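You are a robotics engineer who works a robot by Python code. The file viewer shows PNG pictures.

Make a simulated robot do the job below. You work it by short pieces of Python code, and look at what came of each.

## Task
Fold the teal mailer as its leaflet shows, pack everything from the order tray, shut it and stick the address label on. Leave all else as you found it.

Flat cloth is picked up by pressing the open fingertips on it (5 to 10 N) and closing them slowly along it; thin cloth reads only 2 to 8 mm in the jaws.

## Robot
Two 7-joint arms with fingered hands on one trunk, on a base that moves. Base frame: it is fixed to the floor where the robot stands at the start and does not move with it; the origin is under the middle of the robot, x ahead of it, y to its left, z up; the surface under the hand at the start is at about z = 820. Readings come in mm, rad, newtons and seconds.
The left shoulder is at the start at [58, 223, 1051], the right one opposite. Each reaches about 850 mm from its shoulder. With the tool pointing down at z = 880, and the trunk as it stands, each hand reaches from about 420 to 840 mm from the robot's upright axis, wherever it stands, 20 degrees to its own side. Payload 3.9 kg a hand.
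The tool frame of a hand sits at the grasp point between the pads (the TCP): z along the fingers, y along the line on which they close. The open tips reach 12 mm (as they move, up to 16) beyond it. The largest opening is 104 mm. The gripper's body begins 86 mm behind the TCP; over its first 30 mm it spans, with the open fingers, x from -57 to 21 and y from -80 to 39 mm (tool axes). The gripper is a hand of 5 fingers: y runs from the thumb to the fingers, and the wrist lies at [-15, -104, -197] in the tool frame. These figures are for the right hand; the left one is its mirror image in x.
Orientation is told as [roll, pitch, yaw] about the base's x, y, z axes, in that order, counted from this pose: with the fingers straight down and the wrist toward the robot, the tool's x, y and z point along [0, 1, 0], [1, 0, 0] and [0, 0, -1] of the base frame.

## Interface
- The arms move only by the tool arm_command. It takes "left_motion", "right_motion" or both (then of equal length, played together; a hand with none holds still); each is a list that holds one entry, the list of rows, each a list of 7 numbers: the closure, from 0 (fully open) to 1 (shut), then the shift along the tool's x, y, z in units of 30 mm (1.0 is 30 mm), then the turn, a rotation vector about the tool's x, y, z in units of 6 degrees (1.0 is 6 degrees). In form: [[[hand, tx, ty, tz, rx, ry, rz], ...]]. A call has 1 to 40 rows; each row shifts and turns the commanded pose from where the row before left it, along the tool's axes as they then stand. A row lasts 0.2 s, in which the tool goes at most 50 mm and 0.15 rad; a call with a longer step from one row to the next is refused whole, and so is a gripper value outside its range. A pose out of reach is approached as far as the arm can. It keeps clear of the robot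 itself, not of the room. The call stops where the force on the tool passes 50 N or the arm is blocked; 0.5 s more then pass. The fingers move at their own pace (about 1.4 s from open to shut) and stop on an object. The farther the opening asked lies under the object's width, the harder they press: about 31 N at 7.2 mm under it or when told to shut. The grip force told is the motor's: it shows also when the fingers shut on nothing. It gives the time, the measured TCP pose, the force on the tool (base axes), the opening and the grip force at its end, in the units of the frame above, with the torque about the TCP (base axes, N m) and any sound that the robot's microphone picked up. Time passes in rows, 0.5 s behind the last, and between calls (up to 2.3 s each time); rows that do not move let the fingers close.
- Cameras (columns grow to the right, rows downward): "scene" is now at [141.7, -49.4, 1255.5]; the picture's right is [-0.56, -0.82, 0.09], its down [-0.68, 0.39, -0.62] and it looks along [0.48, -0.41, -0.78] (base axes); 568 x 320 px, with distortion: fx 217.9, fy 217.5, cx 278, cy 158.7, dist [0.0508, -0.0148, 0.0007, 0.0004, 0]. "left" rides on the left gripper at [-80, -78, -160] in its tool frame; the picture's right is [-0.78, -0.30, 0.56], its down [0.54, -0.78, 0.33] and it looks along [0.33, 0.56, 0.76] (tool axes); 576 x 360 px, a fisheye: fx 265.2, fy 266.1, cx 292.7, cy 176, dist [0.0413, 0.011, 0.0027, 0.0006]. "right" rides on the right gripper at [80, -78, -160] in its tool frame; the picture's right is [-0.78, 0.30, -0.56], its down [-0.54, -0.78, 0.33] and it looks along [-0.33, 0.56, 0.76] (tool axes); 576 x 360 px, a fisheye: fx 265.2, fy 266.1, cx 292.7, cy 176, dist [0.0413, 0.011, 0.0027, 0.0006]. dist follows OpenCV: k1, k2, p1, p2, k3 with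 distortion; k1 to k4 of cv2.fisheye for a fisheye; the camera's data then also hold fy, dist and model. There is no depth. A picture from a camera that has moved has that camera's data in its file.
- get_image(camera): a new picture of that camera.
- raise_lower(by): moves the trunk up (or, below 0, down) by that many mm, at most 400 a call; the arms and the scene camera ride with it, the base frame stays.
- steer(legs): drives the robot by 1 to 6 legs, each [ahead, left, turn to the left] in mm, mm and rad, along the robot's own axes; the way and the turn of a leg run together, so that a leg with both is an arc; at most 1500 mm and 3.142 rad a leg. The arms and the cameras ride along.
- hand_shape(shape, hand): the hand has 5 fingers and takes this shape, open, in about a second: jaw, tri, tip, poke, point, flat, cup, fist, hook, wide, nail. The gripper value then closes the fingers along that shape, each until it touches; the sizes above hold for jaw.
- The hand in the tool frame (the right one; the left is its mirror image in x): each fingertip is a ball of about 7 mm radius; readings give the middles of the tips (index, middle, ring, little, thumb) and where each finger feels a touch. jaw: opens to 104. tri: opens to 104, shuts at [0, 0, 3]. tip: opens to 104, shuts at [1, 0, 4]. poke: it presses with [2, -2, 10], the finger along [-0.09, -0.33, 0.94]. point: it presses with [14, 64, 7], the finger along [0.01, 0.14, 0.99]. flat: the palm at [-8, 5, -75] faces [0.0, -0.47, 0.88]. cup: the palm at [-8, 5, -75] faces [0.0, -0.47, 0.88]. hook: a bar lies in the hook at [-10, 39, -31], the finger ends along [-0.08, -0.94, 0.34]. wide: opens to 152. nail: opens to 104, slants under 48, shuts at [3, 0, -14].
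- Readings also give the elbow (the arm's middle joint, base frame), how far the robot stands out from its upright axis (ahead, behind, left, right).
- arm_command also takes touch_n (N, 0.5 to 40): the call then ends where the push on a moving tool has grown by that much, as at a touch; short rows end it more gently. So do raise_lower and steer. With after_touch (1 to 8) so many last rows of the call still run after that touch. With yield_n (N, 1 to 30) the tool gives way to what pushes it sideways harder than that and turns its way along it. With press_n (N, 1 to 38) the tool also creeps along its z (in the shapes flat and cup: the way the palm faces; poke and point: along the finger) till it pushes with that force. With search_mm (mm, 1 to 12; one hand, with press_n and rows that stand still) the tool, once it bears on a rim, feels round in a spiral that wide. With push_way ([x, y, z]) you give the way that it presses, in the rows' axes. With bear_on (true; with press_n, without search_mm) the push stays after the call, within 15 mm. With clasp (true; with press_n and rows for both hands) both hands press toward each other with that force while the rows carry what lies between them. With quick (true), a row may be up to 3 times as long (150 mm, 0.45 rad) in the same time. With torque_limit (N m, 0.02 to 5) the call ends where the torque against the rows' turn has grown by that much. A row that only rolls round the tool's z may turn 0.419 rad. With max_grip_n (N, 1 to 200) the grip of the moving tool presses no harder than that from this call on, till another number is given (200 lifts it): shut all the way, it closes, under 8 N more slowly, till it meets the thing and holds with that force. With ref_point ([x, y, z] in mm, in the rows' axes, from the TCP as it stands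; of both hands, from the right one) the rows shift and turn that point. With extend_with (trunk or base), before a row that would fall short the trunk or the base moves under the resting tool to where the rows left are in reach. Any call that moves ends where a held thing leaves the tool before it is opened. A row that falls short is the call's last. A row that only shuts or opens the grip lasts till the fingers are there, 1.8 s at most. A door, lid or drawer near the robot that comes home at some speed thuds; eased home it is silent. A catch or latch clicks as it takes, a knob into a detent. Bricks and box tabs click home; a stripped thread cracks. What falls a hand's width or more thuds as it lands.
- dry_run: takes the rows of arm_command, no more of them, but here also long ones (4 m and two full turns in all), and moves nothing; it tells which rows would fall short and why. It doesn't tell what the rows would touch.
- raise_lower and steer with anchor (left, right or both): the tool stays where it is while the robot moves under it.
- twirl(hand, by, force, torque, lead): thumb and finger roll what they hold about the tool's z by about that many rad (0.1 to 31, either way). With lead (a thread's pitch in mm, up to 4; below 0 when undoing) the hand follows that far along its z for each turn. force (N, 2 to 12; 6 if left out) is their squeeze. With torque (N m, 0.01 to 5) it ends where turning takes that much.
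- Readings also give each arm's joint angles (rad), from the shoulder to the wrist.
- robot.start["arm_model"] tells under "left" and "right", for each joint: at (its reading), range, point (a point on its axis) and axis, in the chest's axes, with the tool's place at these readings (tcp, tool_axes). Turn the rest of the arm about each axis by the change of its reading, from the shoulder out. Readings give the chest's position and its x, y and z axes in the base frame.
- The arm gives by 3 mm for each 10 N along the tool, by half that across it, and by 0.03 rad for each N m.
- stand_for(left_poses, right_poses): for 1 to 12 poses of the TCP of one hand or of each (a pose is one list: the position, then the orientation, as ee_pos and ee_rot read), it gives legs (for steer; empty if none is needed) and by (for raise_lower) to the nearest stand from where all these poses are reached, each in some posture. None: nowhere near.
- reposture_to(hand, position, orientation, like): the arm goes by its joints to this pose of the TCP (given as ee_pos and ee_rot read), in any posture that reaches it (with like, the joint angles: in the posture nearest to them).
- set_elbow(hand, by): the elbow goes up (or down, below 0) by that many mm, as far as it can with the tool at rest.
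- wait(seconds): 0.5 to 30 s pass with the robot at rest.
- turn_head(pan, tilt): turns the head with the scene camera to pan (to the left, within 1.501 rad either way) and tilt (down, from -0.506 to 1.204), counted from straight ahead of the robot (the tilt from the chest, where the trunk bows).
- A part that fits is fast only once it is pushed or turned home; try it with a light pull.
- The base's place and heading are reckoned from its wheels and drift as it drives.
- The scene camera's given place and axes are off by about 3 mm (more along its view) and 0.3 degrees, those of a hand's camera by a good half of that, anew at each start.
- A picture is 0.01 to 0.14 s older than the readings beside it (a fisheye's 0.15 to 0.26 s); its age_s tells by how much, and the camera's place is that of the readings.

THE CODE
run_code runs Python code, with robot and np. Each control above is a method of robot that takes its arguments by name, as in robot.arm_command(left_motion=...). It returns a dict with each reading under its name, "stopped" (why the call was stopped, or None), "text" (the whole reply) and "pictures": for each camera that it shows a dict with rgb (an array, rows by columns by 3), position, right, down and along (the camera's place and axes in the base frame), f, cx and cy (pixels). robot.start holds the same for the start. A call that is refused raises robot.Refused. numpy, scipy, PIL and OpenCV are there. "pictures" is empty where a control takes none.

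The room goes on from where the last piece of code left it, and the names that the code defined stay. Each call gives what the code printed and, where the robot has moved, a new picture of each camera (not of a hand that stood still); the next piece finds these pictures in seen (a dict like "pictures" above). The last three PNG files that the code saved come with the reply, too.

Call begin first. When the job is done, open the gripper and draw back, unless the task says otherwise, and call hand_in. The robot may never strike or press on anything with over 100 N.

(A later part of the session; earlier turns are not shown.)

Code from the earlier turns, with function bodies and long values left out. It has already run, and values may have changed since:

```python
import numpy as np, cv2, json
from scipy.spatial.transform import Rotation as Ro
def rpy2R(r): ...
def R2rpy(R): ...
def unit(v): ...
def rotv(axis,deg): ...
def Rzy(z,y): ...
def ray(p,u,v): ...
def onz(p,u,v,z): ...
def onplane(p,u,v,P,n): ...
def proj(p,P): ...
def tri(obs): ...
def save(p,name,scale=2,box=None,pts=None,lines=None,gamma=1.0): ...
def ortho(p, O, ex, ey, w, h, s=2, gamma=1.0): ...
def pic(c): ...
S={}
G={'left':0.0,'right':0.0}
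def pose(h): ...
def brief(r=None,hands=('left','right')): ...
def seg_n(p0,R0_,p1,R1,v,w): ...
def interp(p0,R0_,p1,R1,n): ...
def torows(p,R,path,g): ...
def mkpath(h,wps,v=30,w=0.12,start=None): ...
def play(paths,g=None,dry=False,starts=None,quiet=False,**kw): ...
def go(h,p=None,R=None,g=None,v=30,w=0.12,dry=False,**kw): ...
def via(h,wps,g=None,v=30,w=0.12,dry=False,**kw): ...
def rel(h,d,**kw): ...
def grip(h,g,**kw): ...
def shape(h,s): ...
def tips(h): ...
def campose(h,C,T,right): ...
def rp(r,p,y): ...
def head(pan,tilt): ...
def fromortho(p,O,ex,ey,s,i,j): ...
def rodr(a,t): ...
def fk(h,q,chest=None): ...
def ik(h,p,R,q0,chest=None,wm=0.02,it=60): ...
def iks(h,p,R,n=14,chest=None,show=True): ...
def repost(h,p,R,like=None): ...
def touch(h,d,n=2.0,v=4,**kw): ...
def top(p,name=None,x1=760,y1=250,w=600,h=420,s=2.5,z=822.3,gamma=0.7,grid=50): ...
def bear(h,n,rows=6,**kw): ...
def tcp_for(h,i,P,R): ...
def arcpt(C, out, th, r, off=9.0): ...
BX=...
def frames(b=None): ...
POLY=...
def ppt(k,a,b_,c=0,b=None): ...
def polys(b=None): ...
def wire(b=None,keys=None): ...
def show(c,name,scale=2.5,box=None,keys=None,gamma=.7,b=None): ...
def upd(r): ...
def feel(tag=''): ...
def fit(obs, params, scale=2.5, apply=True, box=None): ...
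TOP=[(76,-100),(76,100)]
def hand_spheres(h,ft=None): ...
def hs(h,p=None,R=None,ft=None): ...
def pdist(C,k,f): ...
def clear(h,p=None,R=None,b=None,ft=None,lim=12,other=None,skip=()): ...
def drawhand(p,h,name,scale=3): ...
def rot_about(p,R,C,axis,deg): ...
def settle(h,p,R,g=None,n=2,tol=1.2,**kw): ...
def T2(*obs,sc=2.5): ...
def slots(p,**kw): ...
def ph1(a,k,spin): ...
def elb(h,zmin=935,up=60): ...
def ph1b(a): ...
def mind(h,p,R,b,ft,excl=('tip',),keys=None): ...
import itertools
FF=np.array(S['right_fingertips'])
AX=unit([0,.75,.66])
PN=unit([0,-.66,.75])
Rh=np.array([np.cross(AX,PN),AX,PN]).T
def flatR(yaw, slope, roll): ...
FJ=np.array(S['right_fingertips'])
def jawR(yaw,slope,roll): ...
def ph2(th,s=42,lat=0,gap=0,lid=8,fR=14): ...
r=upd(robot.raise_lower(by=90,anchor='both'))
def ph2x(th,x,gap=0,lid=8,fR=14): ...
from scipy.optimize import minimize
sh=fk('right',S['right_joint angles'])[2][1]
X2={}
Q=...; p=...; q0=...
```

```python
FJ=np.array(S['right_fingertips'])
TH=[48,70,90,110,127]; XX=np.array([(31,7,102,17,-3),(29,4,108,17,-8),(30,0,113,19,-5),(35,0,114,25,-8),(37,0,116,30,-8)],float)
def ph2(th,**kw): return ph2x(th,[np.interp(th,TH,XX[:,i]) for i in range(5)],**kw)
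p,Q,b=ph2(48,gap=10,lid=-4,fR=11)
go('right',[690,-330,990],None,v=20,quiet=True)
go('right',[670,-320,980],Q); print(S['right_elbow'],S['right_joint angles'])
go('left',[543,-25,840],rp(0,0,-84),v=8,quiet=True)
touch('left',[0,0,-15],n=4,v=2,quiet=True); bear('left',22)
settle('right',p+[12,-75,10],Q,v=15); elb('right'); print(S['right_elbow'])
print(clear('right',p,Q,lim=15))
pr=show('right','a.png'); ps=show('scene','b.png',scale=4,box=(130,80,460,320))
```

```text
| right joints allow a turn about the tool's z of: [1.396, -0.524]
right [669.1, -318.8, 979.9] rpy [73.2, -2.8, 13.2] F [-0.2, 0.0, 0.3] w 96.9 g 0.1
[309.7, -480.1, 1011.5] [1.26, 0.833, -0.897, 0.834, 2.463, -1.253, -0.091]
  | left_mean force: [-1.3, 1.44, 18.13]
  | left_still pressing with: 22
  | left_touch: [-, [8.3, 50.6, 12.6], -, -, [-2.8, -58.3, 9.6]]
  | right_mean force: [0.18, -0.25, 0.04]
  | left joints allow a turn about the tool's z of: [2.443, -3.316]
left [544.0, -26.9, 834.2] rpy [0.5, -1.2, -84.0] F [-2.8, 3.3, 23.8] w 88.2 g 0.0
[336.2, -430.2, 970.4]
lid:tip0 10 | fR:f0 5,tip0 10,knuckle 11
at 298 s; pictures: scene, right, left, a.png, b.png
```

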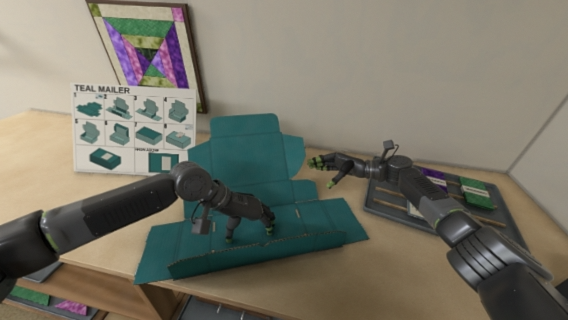

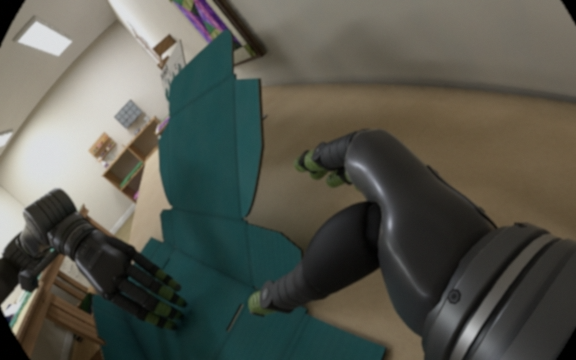

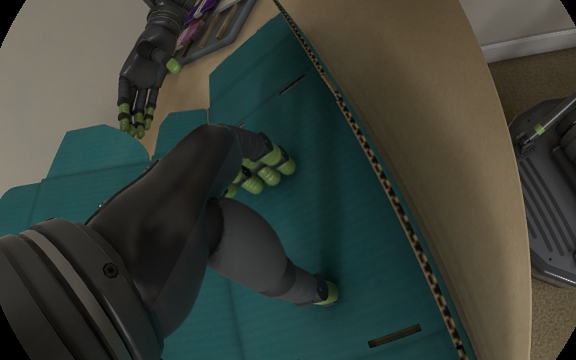

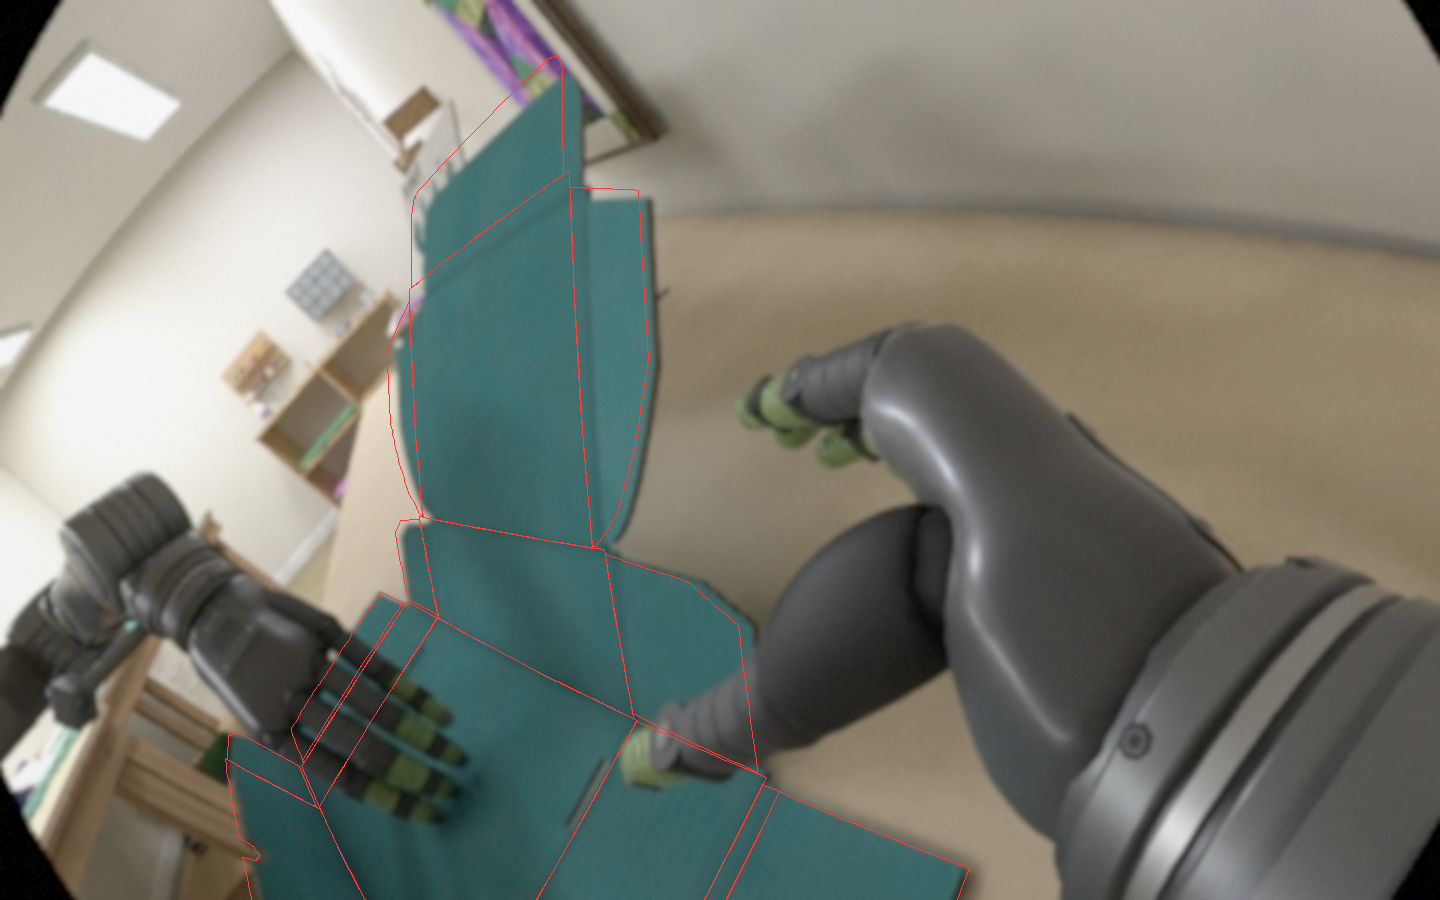

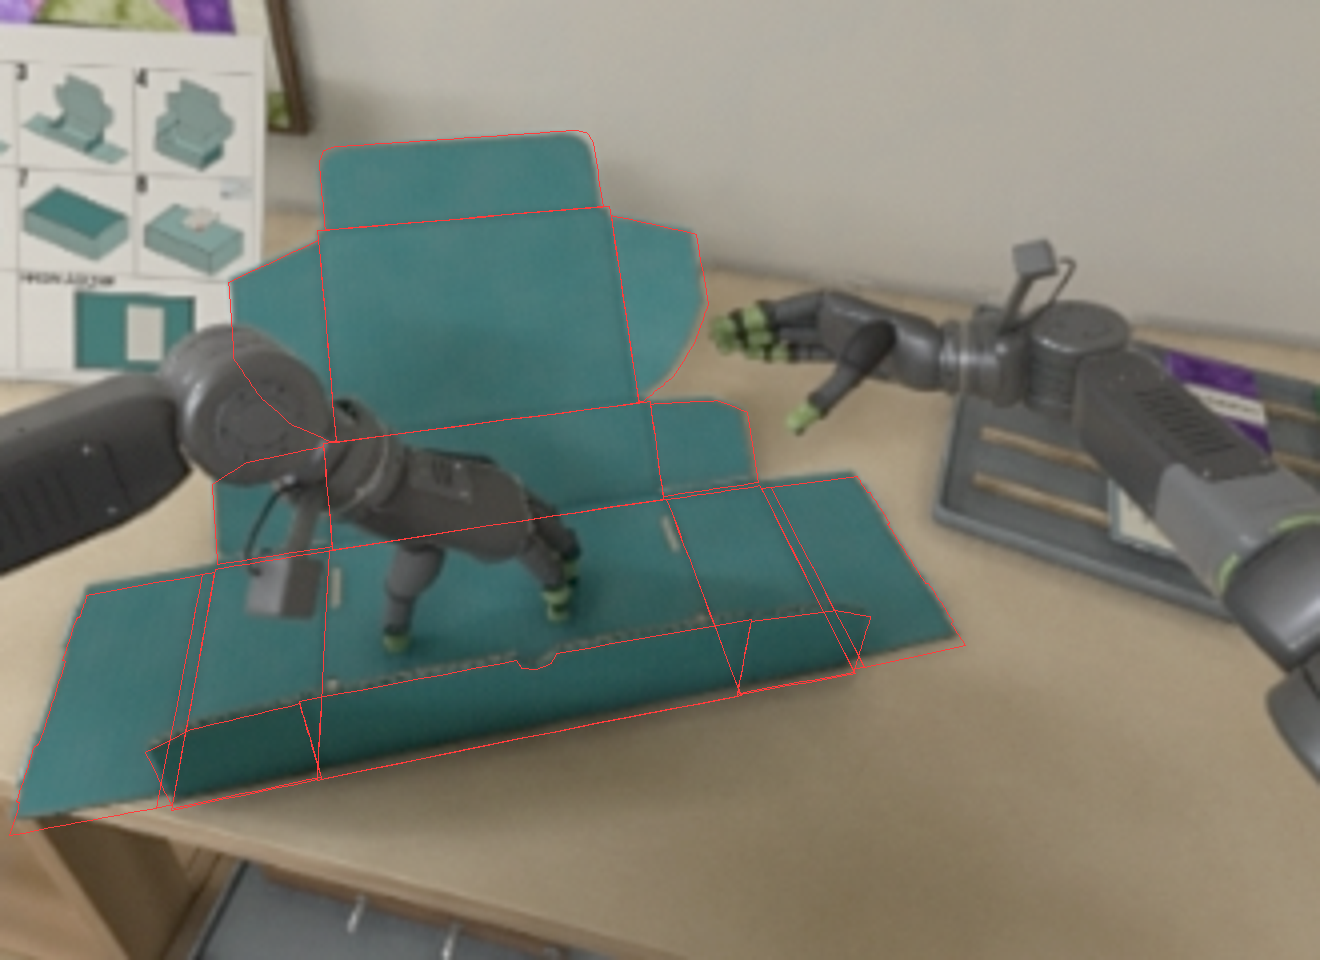

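```python
r=via('right',[(p+[8,-30,-3],Q),(p+[3,-4,-2],Q)],v=5,touch_n=2.5); feel()
if not r['stopped']:
    for th in (55,65,75,85,92):
        go('right',*ph2(th)[:2],v=6,w=0.04,quiet=True); feel(str(th)); elb('right')
    print(S['right_elbow'],S['left_ee_pos'])
BX.update(B=92,lid=8,fR=14)
pr=show('right','a.png'); ps=show('scene','b.png',scale=4,box=(130,20,460,320))
```

```text
| left_still pressing with: 22
  | left_touch: [-, [7.8, 53.7, 12.0], -, -, [-2.8, -59.6, 9.5]]
  | right joints allow a turn about the tool's z of: [1.571, -0.524]
right [687.6, -180.6, 882.4] rpy [72.9, -2.8, 12.7] F [-0.2, -0.7, -0.8] w 96.9 g 0.1
 L [-1.7, 2.41, 21.77] [1, 4] R [-0.4, 0.06, -0.34] []
55 L [-1.67, 2.37, 21.38] [1, 4] R [0.53, -0.12, -0.26] [0]
65 L [-1.75, 2.59, 21.51] [1, 4] R [1.02, 0.17, -0.64] [0]
75 L [-1.98, 1.83, 20.98] [1, 4] R [1.33, -0.38, -0.96] [0]
85 L [-1.78, 3.11, 21.51] [1, 4] R [1.46, -0.08, -0.3] [0]
92 L [-1.47, 2.31, 21.66] [1, 4] R [1.3, 0.46, -0.78] [0]
[281.2, -485.3, 970.7] [544.1, -27.0, 834.7]
at 317 s; pictures: scene, right, a.png, b.png
```

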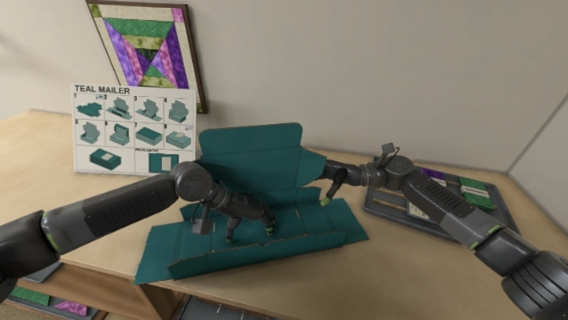

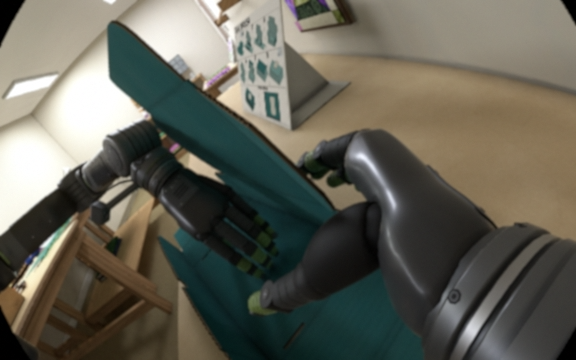

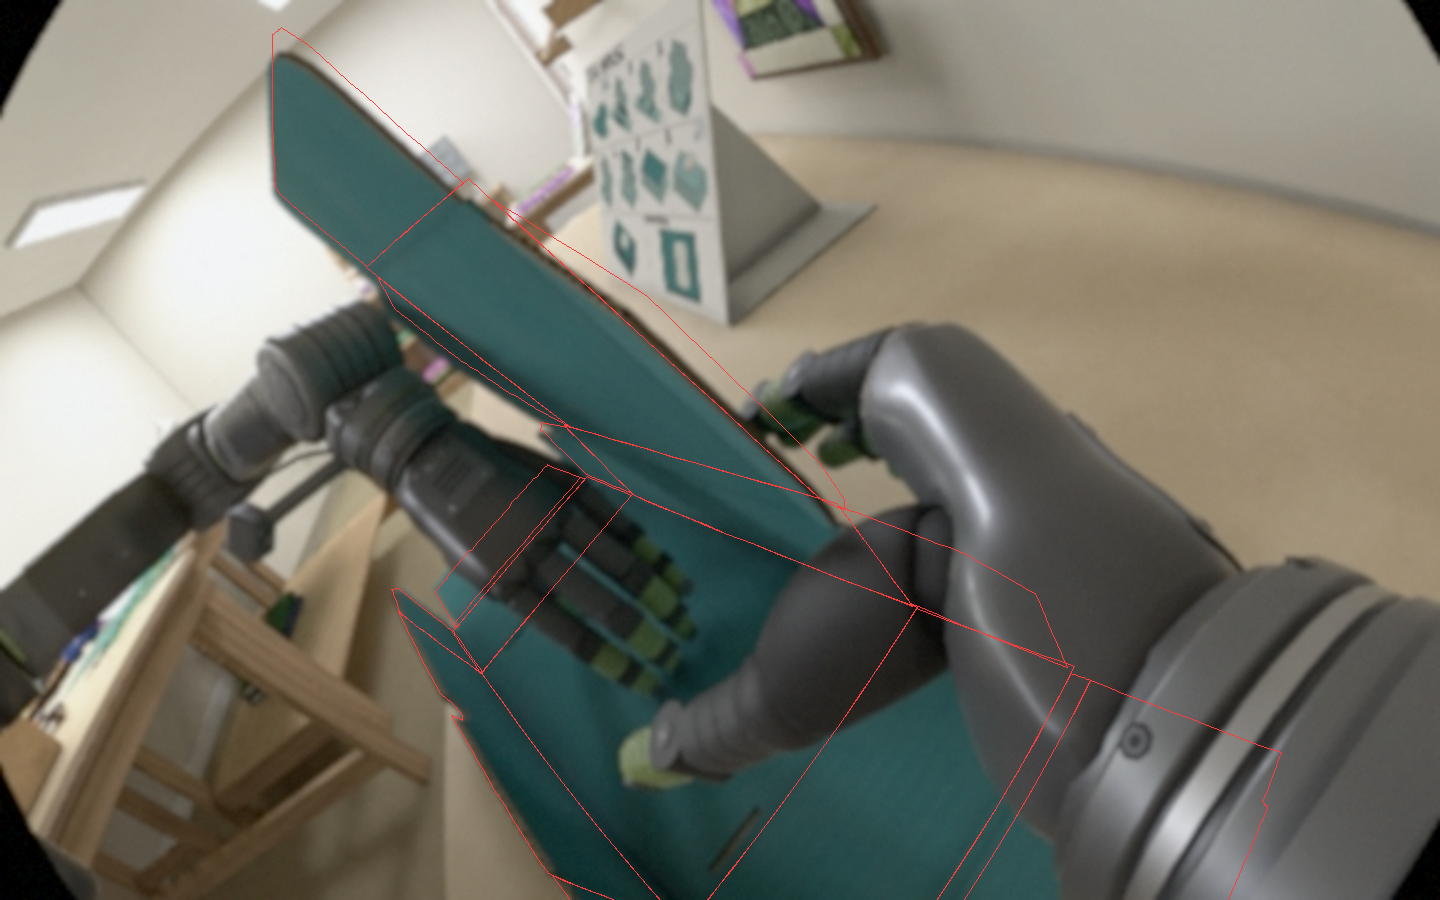

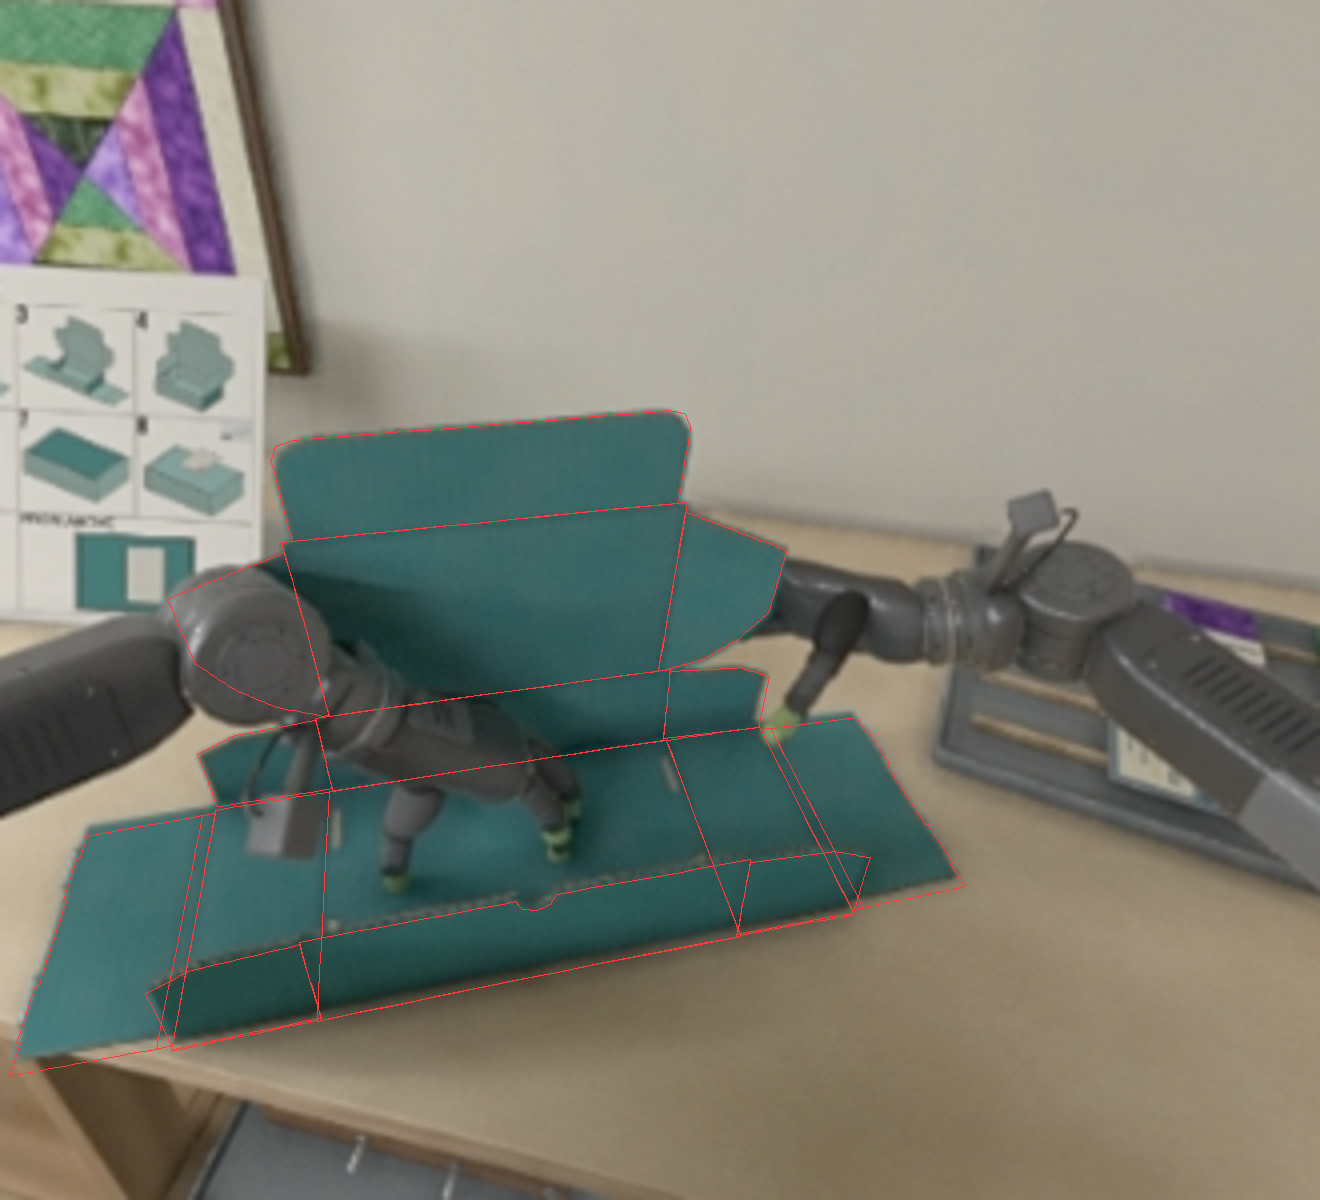

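```python
for th in (80,68,58):
    go('right',*ph2(th,lid=0)[:2],v=6,w=0.04,quiet=True); feel(str(th))
    if not S['right_touch']: break
BX.update(B=62,lid=0)
RS=rp(0,0,-12); PS=np.array([542,190,833.])
print(clear('left',PS,RS,dict(BX,B=127,lid=10),lim=25)); iks('left',PS,RS)
rel('left',[0,0,25],v=6,quiet=True)
via('left',[([545,60,870],rp(0,0,-75)),([545,190,880],rp(0,0,-50)),(PS+[0,0,30],RS)],v=20); print(S['left_elbow'],S['left_joint angles'])
pl=show('left','a.png'); ps=show('scene','b.png',scale=4,box=(80,60,460,320))
```

```text
80 L [-1.59, 2.13, 21.18] [1, 4] R [0.76, -0.11, 0.45] [0]
68 L [-1.51, 1.9, 21.96] [1, 4] R [0.49, -0.17, 0.37] []
eBL:f0 14,tip0 25 | SL:tip0 16,f0 23 | tL:tip0 8,f0 18,tip1 23 | iL:tip4 -1,tip1 -1,tip0 0,tip2 3 | table:tip1 1
   [0.93, 0.93, -0.86, 2.06, -2.34, 1.33, -2.42] margin 0.45 elbow [252.0, 452.0, 961.0]
   [0.76, 0.81, -0.62, 2.06, 0.73, -1.45, 0.6] margin 0.45 elbow [246.0, 428.0, 919.0]
   [1.4, 1.05, -1.45, 2.06, 0.88, -1.1, 0.94] margin 0.45 elbow [266.0, 472.0, 1046.0]
   [-0.91, 2.32, 0.63, 2.06, 0.87, -0.65, 1.41] margin 0.24 elbow [298.0, 430.0, 1202.0]
   [-0.9, 2.33, 0.62, 2.06, -2.27, 0.65, -1.72] margin 0.24 elbow [299.0, 428.0, 1204.0]
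  | left joints allow a turn about the tool's z of: [3.491, -2.269]
left [543.1, 190.6, 862.2] rpy [0.2, 0.2, -12.2] F [0.4, -0.8, -1.3] w 88.7 g 0.0
[269.2, 473.1, 1065.3] [1.522, 1.061, -1.478, 2.086, 0.974, -1.141, 0.92]
at 331 s; pictures: scene, right, left, a.png, b.png
```

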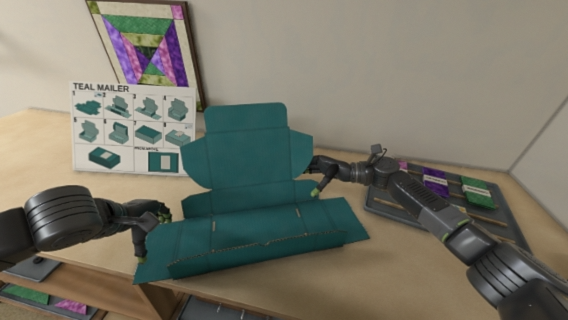

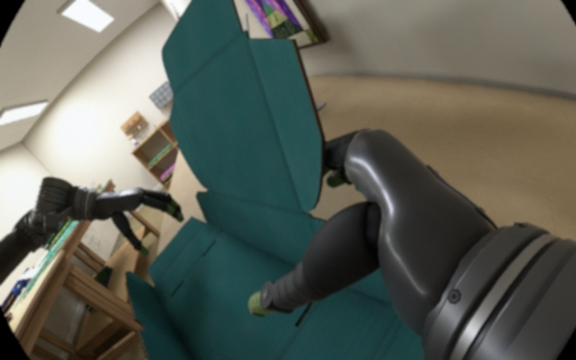

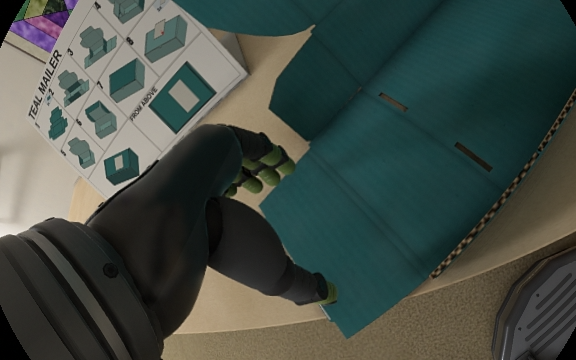

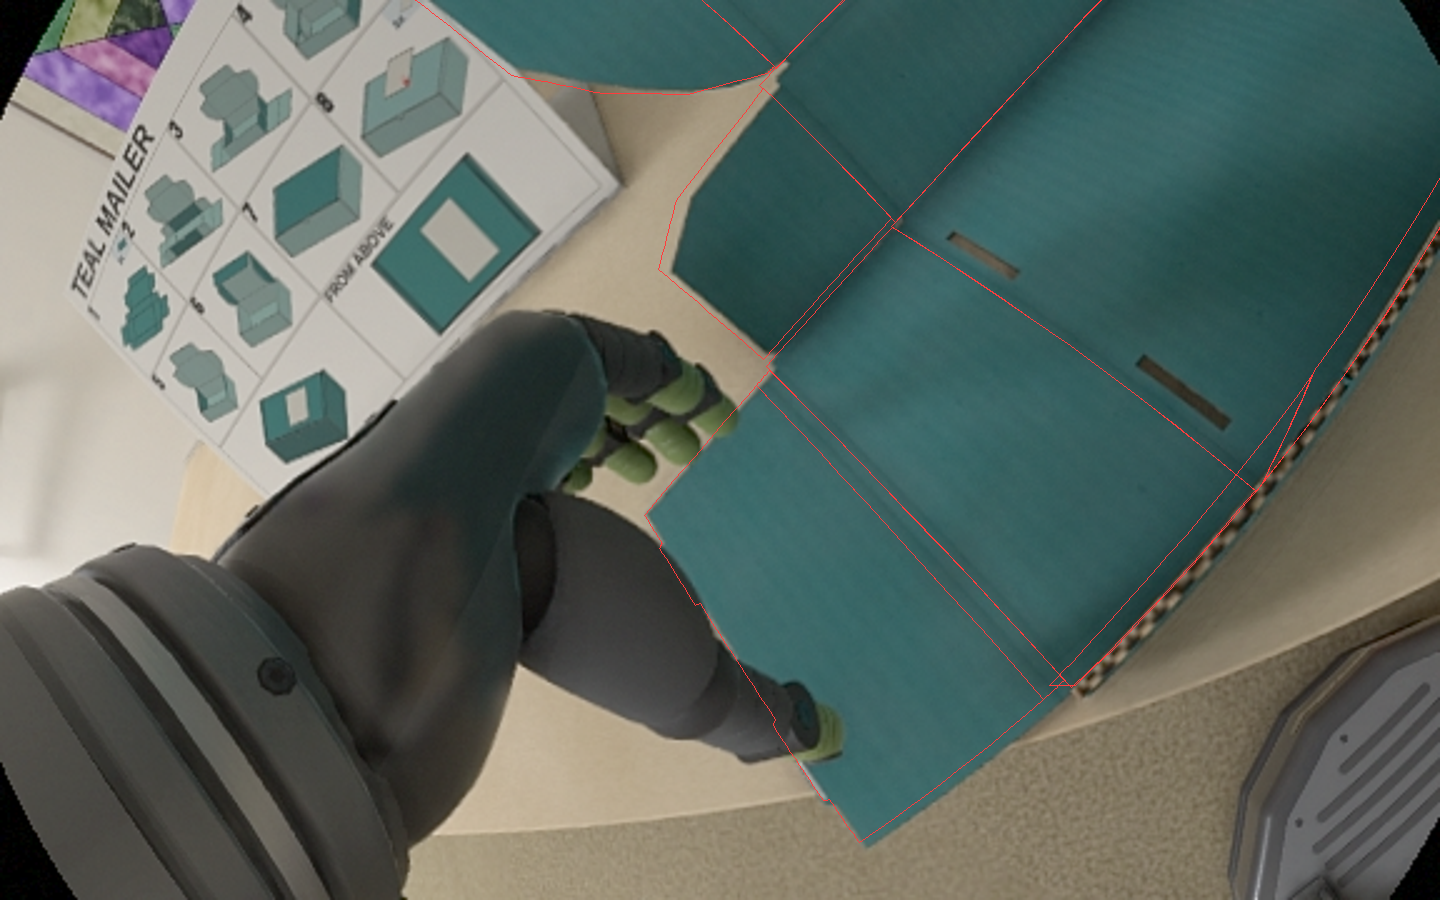

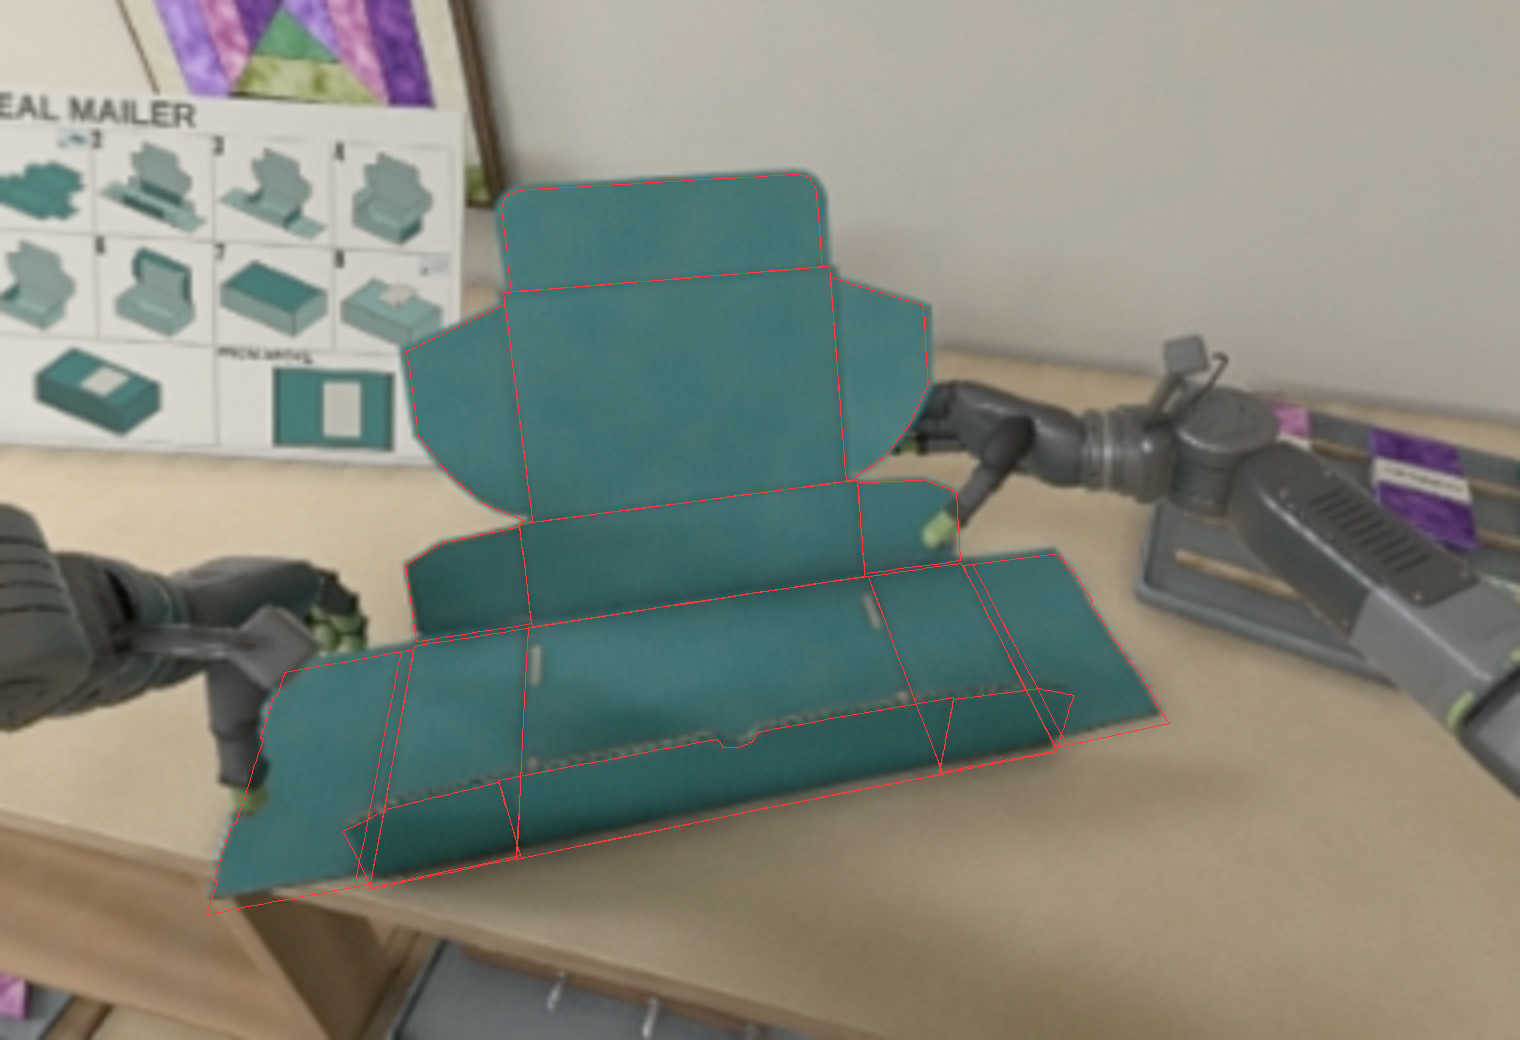

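```python
touch('left',[0,0,-35],n=4,v=4,quiet=True); bear('left',20)
for th in (72,85,97,108,118):
    go('right',*ph2(th)[:2],v=6,w=0.04,quiet=True); feel(str(th)); elb('right')
BX.update(B=118,lid=8); ps=show('scene','a.png',scale=4,box=(80,60,460,320))
for th in (108,98,88,78):
    go('right',*ph2(th,lid=0)[:2],v=6,w=0.04,quiet=True); feel(str(th))
BX.update(B=90,lid=0)
pl=show('left','b.png'); pr=show('right','c.png')
```

```text
| left_mean force: [-1.07, 2.12, 16.04]
  | left_still pressing with: 20
  | left_touch: [-, [7.8, 52.2, 10.3], -, -, [-3.5, -58.8, 9.4]]
  | right_mean force: [-0.06, 0.2, 0.08]
  | left joints allow a turn about the tool's z of: [3.491, -2.094]
left [544.3, 190.1, 833.0] rpy [0.5, -1.0, -12.0] F [-2.6, 3.2, 19.8] w 84.3 g 0.1
72 L [-4.86, 3.65, 20.79] [1, 4] R [-0.01, -0.24, 0.18] []
85 L [-4.3, 3.94, 20.21] [1, 4] R [0.86, 0.05, 0.45] [0]
97 L [-3.7, 3.43, 20.12] [1, 4] R [0.88, -0.07, -0.21] [0]
108 L [-3.75, 2.95, 19.82] [1, 4] R [1.87, 0.1, -0.02] [1]
118 L [-3.1, 2.59, 19.86] [1, 4] R [1.67, -0.09, 0.53] [1]
108 L [-2.49, 2.7, 19.54] [1, 4] R [-0.12, -0.02, 0.24] [1]
98 L [-3.42, 2.49, 19.84] [1, 4] R [0.27, 0.1, -0.05] [0]
88 L [-3.54, 2.45, 19.8] [1, 4] R [-0.38, 0.02, 0.19] []
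78 L [-3.53, 2.32, 20.09] [1, 4] R [-0.32, 0.02, -0.4] []
at 360 s; pictures: scene, right, left, a.png, b.png, c.png
```

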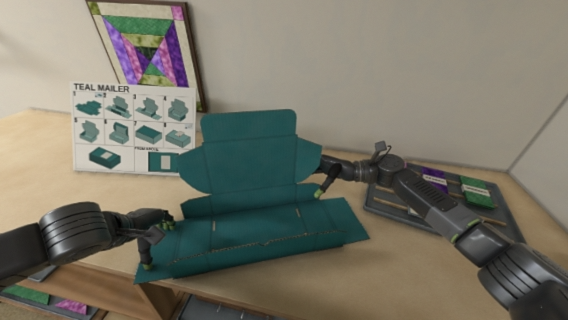

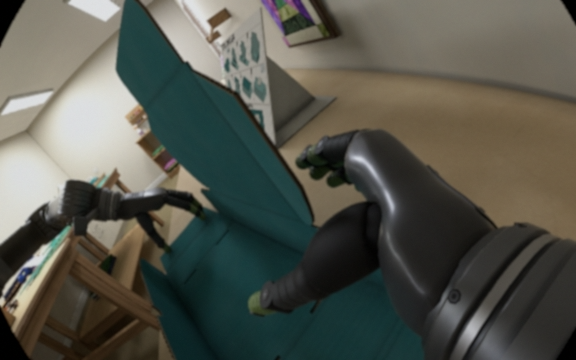

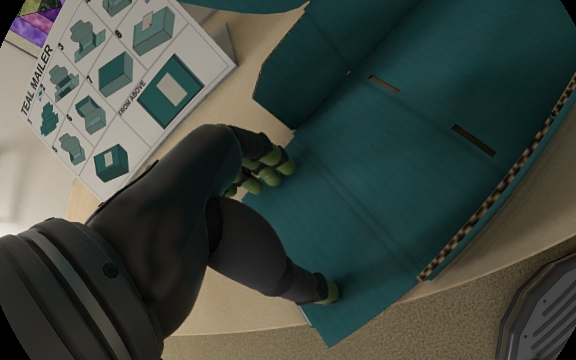

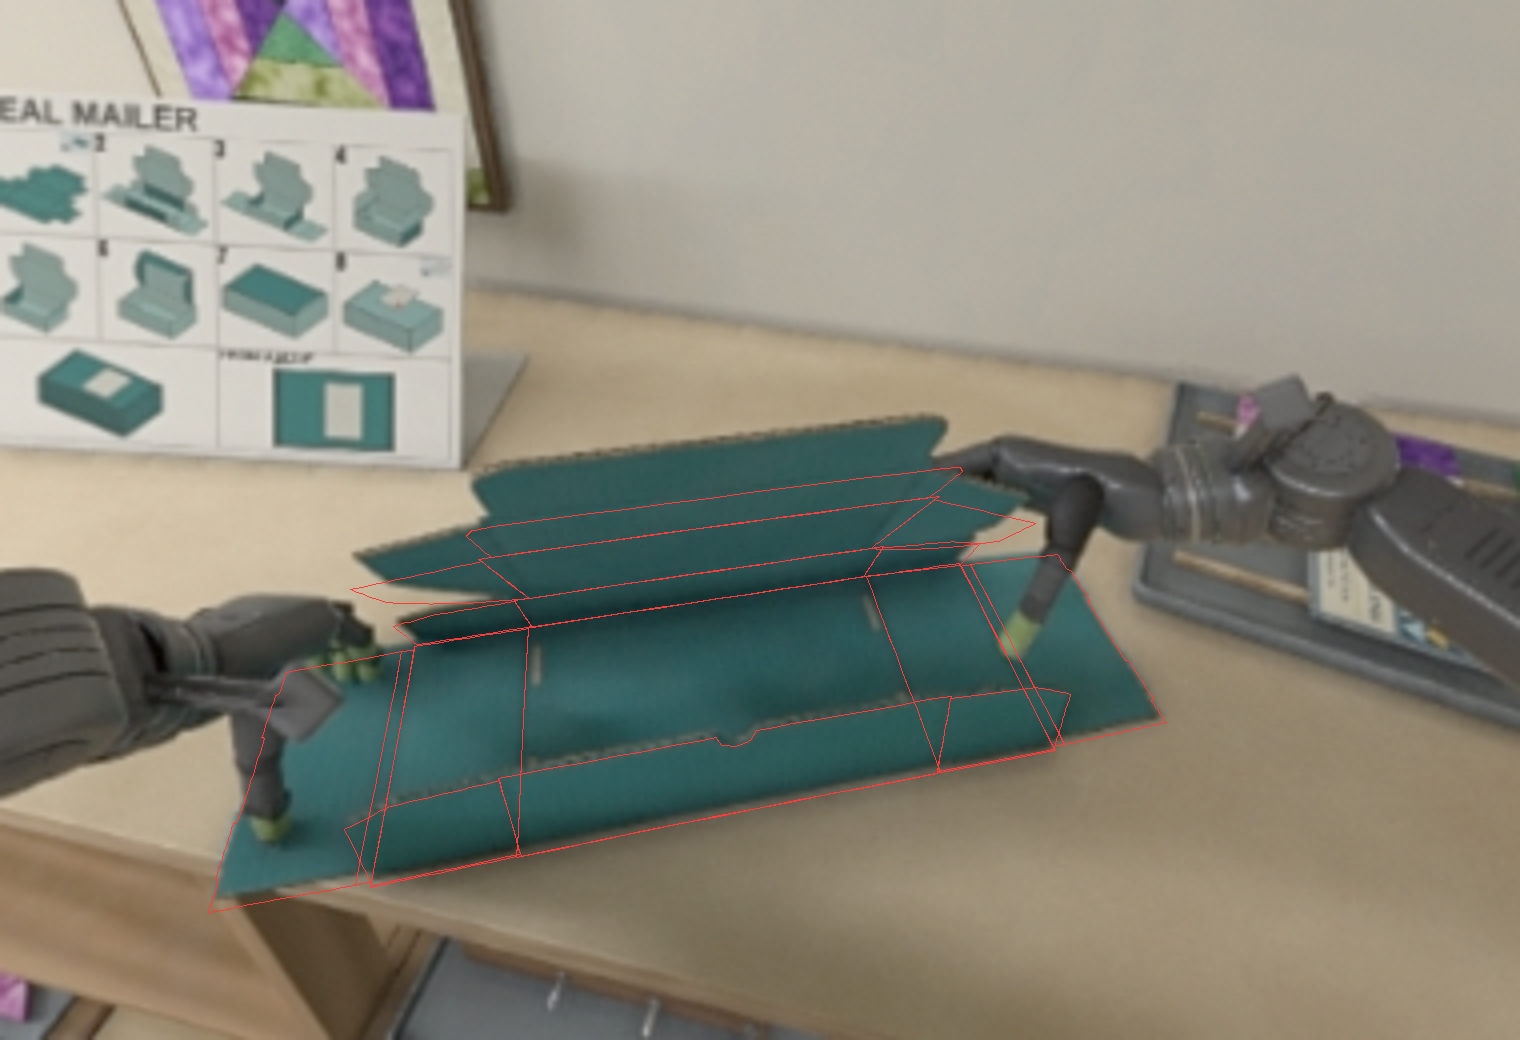

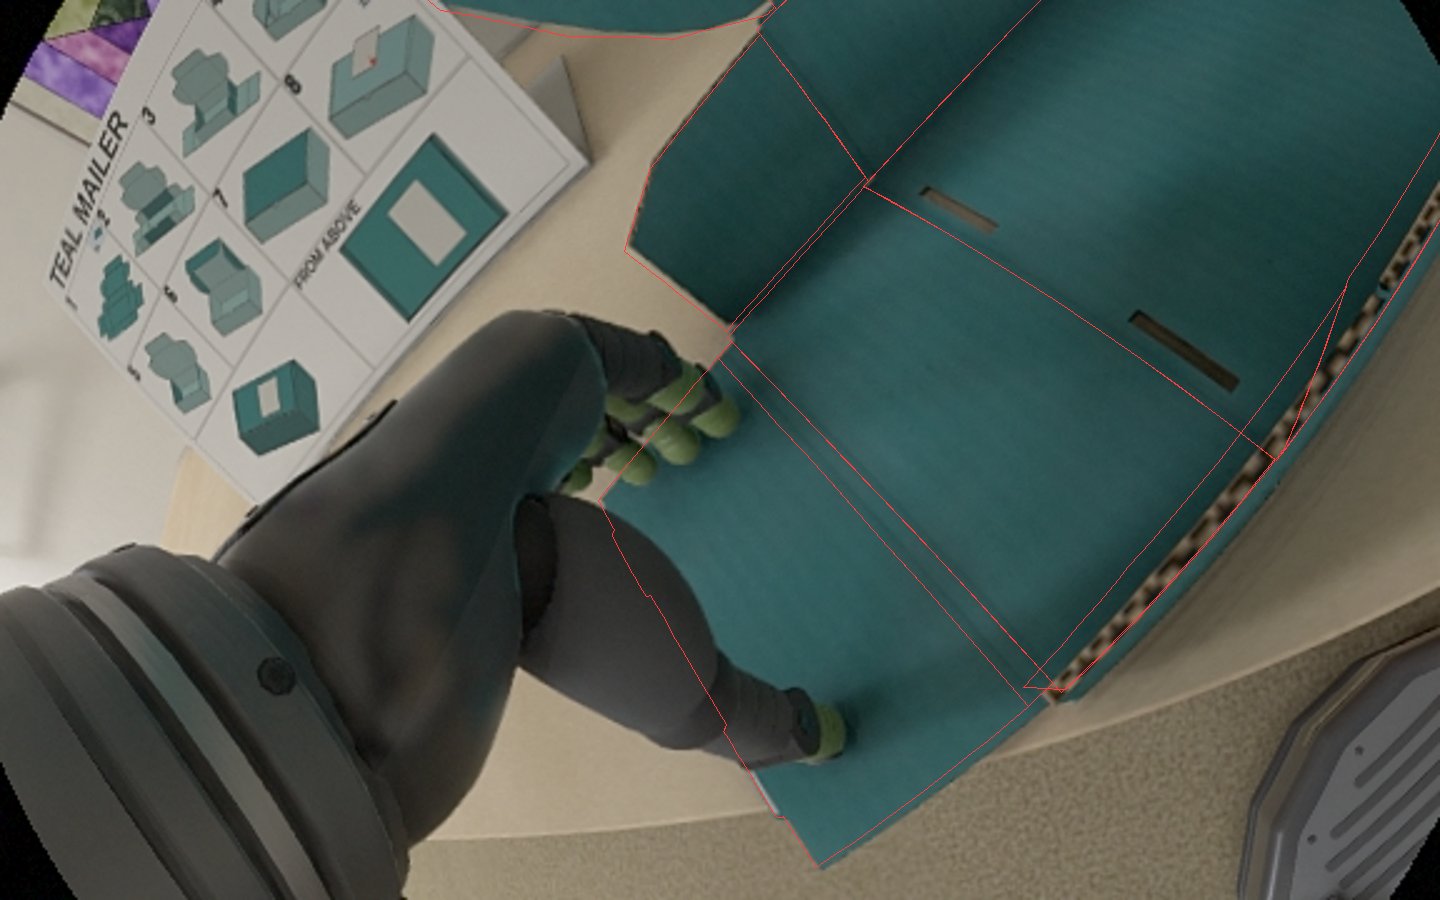

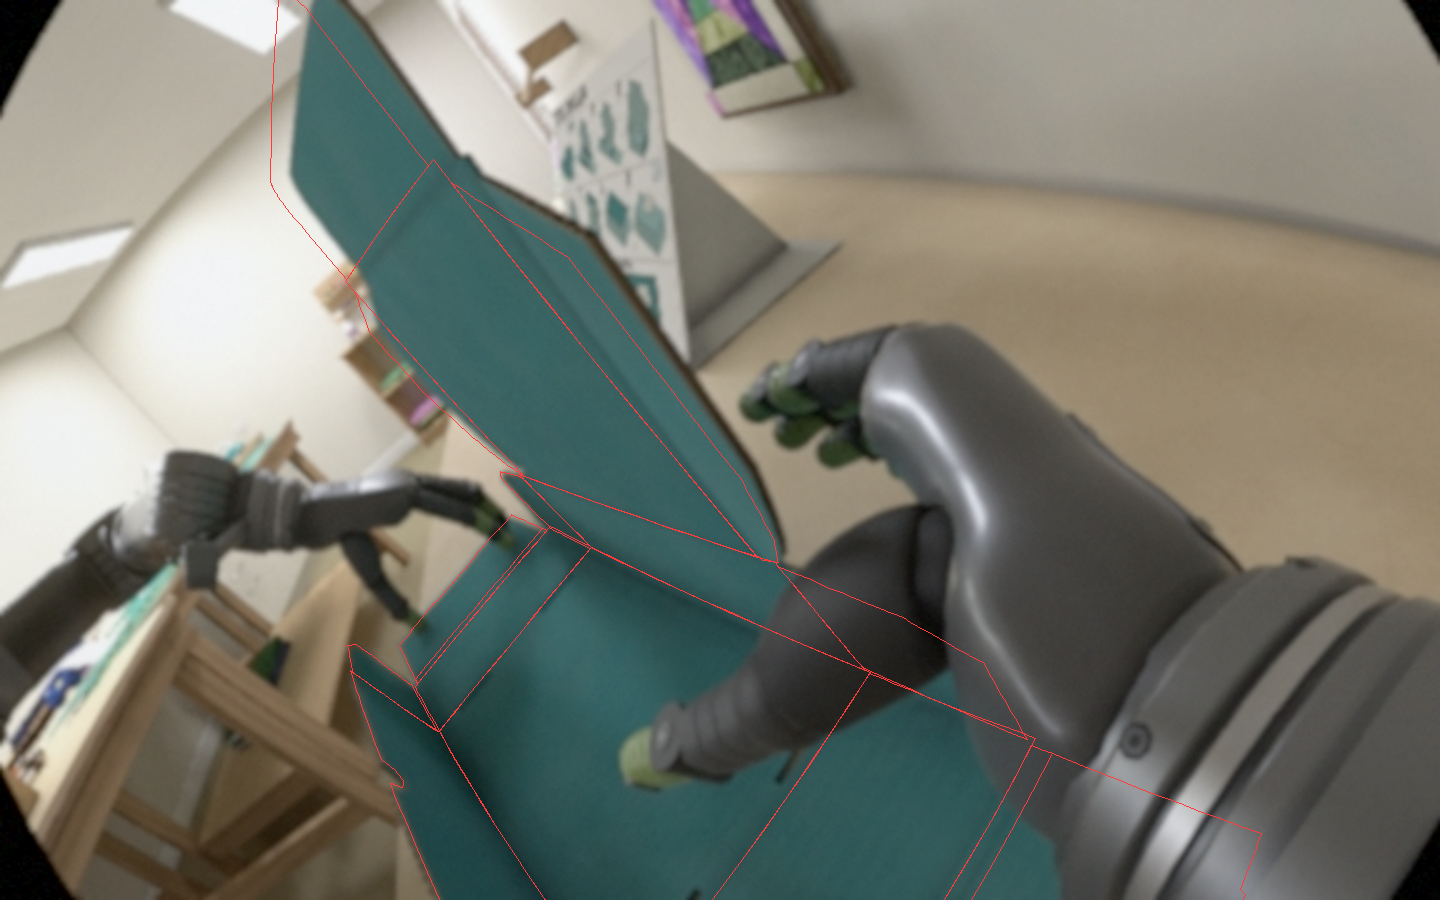

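```python
src = r'''
_PE={}
def pdist(C,k,f):
    o,u,w,n=f[k]
    if k not in _PE:
        P=np.array(POLY[k],float); _PE[k]=(P,np.roll(P,-1,0)-P)
    P,E=_PE[k]; D=C-o; q=np.stack([D@u,D@w],-1); c=D@n
    V=q[:,None]-P[None]; t=np.clip((V*E).sum(-1)/(E*E).sum(-1),0,1); e=np.linalg.norm(V-t[...,None]*E,axis=-1).min(1)
    y0=P[:,1][None]; y1=y0+E[:,1][None]; cond=(y0>q[:,1:2])!=(y1>q[:,1:2])
    xi=P[:,0][None]+(q[:,1:2]-y0)*E[:,0][None]/np.where(E[:,1]==0,1e-9,E[:,1])[None]
    ins=((cond&(q[:,0:1]<xi)).sum(1)%2)==1
    return np.hypot(np.where(ins,0,e),c)
from scipy.optimize import minimize
def sweep_opt(h,ft,tipi,states,Rn0,Rn1,other=None,wreg=1.0,want=12,maxd=575,mind_=300,keys=None,verbose=True):
    # states: list of (tip centre, box dict); finds start and end orientation
    C0,r,n=hand_spheres(h,ft); ft=np.array(ft); m=1 if h=='right' else -1
    fn='thumb' if tipi==4 else 'f%d'%tipi
    near=np.linalg.norm(C0-ft[tipi],axis=1)
    W=np.array([-3 if k=='tip%d'%tipi else min(want,0.2*d-2) if k==fn else want for k,d in zip(n,near)])
    F=[frames(b) for _,b in states]; sh=fk(h,S[h+'_joint angles'])[2][1]; N=len(states)
    def Rs(x,t):
        A=Ro.from_rotvec(x[:3]).as_matrix()@Rn0; B=Ro.from_rotvec(x[3:]).as_matrix()@Rn1
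        return A@Ro.from_rotvec(Ro.from_matrix(A.T@B).as_rotvec()*t).as_matrix()
    def cost(x):
        c=wreg*(x@x)*30+wreg*((x[:3]-x[3:])**2).sum()*30
        for i,(T,b) in enumerate(states):
            Q=Rs(x,i/(N-1)); p=T-Q@ft[tipi]; C=p+C0@Q.T
            for k in (keys or POLY): c+=(np.maximum(0,W-(pdist(C,k,F[i])-r-1))**2).sum()
            c+=(np.maximum(0,np.minimum(W+5,25)-(C[:,2]-r-821))**2).sum()
            D=np.linalg.norm(p+Q@[-15*m,-144,-235]-sh); c+=.1*max(0,D-maxd)**2+.1*max(0,mind_-D)**2
            if other is not None:
                DD=np.linalg.norm(C[:,None]-other[0][None],axis=2)-r[:,None]-other[1][None]; c+=(np.maximum(0,20-DD.min(1))**2).sum()
        return c
    s=minimize(cost,np.zeros(6),method='Powell',options=dict(xtol=.01,ftol=.01))
    fR=lambda t:Rs(s.x,t)
    if verbose:
        print('cost',round(s.fun,1),'rpy',np.degrees(R2rpy(fR(0))).round(),np.degrees(R2rpy(fR(1))).round())
        q0=np.array(S[h+'_joint angles'])
        for i,(T,b) in enumerate(states):
            Q=fR(i/(N-1)); p=T-Q@ft[tipi]; q0,e,mg,pts=ik(h,p,Q,q0)
            print('  ',i,T.round(),'ik',round(e),round(mg,2),'elb',pts[3].round(),'|',clear(h,p,Q,b,ft,lim=9,other=other))
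    return fR
def elb(h,zmin=935,up=60):
    if S[h+'_elbow'][2]<zmin:
        upd(robot.set_elbow(hand=h,by=up)); print('   elbow raised',S[h+'_elbow'])
def bear(h,n,rows=6,**kw):
    r=upd(robot.arm_command(**{h+'_motion':[[[G[h],0,0,0,0,0,0]]*rows]},press_n=n,bear_on=True,**kw)); brief(r,[h]); return r
'''
open('h7.py','w').write(src); exec(src)
fit(slots(pl,LF=[(1133,315),(1236,387)],LB=[(923,189),(995,230)])+[(pl,'eBL',(77,58),[(631,246)]),(pl,'eBL',(53,70),[(655,163)]),(pl,'eBL',(77,2.5),[(728,323)]),(pl,'iL',(72,-77),[(826,872)]),(pl,'F',TOP,[(1320,370),(1425,210)]),
   (pr,'lid',(162,-114.5),[(467,157)]),(pr,'lid',(162,114.5),[(362,272)]),(pr,'fR',(66,128),[(594,237)]),(pr,'lid',(0,-114.5),[(780,553)]),(pr,'eFL',(77,58),[(350,647)])],['x','y','yaw','F','B','lid','fR'])
rel('right',[15,-85,20],v=12,quiet=True)
go('right',[600,-330,960],rp(0,0,50),quiet=True); shape('right','point'); print(S['right_fingertips'],S['right_elbow'],S['right_joint angles'])
FP=np.array(S['right_fingertips'])
def ear_states(k,angs,r=58,hh=48,off=8):
    out=[]
    for a in angs:
        b=dict(BX); b[k]=a; out.append((ppt(k,r,hh,-off,b),b))
    return out
fR=sweep_opt('right',FP,0,ear_states('eBR',np.linspace(0,120,7)),rp(0,0,50),rp(0,0,70))
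```

```text
{'x': 553.9, 'y': -56.3, 'yaw': 3.5, 'F': 88.6, 'B': 84.8, 'lid': 4.1, 'fR': 15.6} res px [-1.0, 0.3, -0.2, 0.5, -0.2, 1.4, 0.6, 1.3, -1.2, -2.4, -1.1, -1.6, 2.6, 1.7, 1.1, -1.5, -0.0, 0.1, -3.4, -6.4, -2.1, -0.0, 0.3, 0.4, -3.4, -1.3, 1.7, 0.9]
[[13.8, 63.3, -1.7], [-8.8, -7.1, -54.7], [-24.8, -10.2, -58.4], [-38.4, -10.9, -61.6], [17.9, 32.8, -26.4]] [275.4, -521.2, 1067.2] [1.491, 1.026, -1.079, 1.501, 1.717, -1.299, -0.442]
cost 17.4 rpy [16. 14. 52.] [ 16. -16.  67.]
   0 [ 659. -232.  869.] ik 0 0.54 elb [ 353. -438. 1056.] | eBR:tip0 0,f0 4
   1 [ 639. -232.  870.] ik 0 0.59 elb [ 332. -462. 1046.] | eBR:tip0 0,f0 4
   2 [ 620. -226.  872.] ik 0 0.63 elb [ 314. -478. 1033.] | eBR:tip0 0,f0 4
   3 [ 604. -213.  873.] ik 0 0.68 elb [ 300. -487. 1019.] | eBR:tip0 0,f0 4
   4 [ 594. -196.  874.] ik 0 0.71 elb [ 292. -488. 1002.] | eBR:tip0 0,f0 4
   5 [ 590. -176.  875.] ik 0 0.72 elb [ 291. -481.  983.] | eBR:tip0 0,f0 3
   6 [ 593. -156.  874.] ik 0 0.72 elb [ 297. -466.  963.] | eBR:tip0 0,f0 3
at 369 s; pictures: scene, right, left
```

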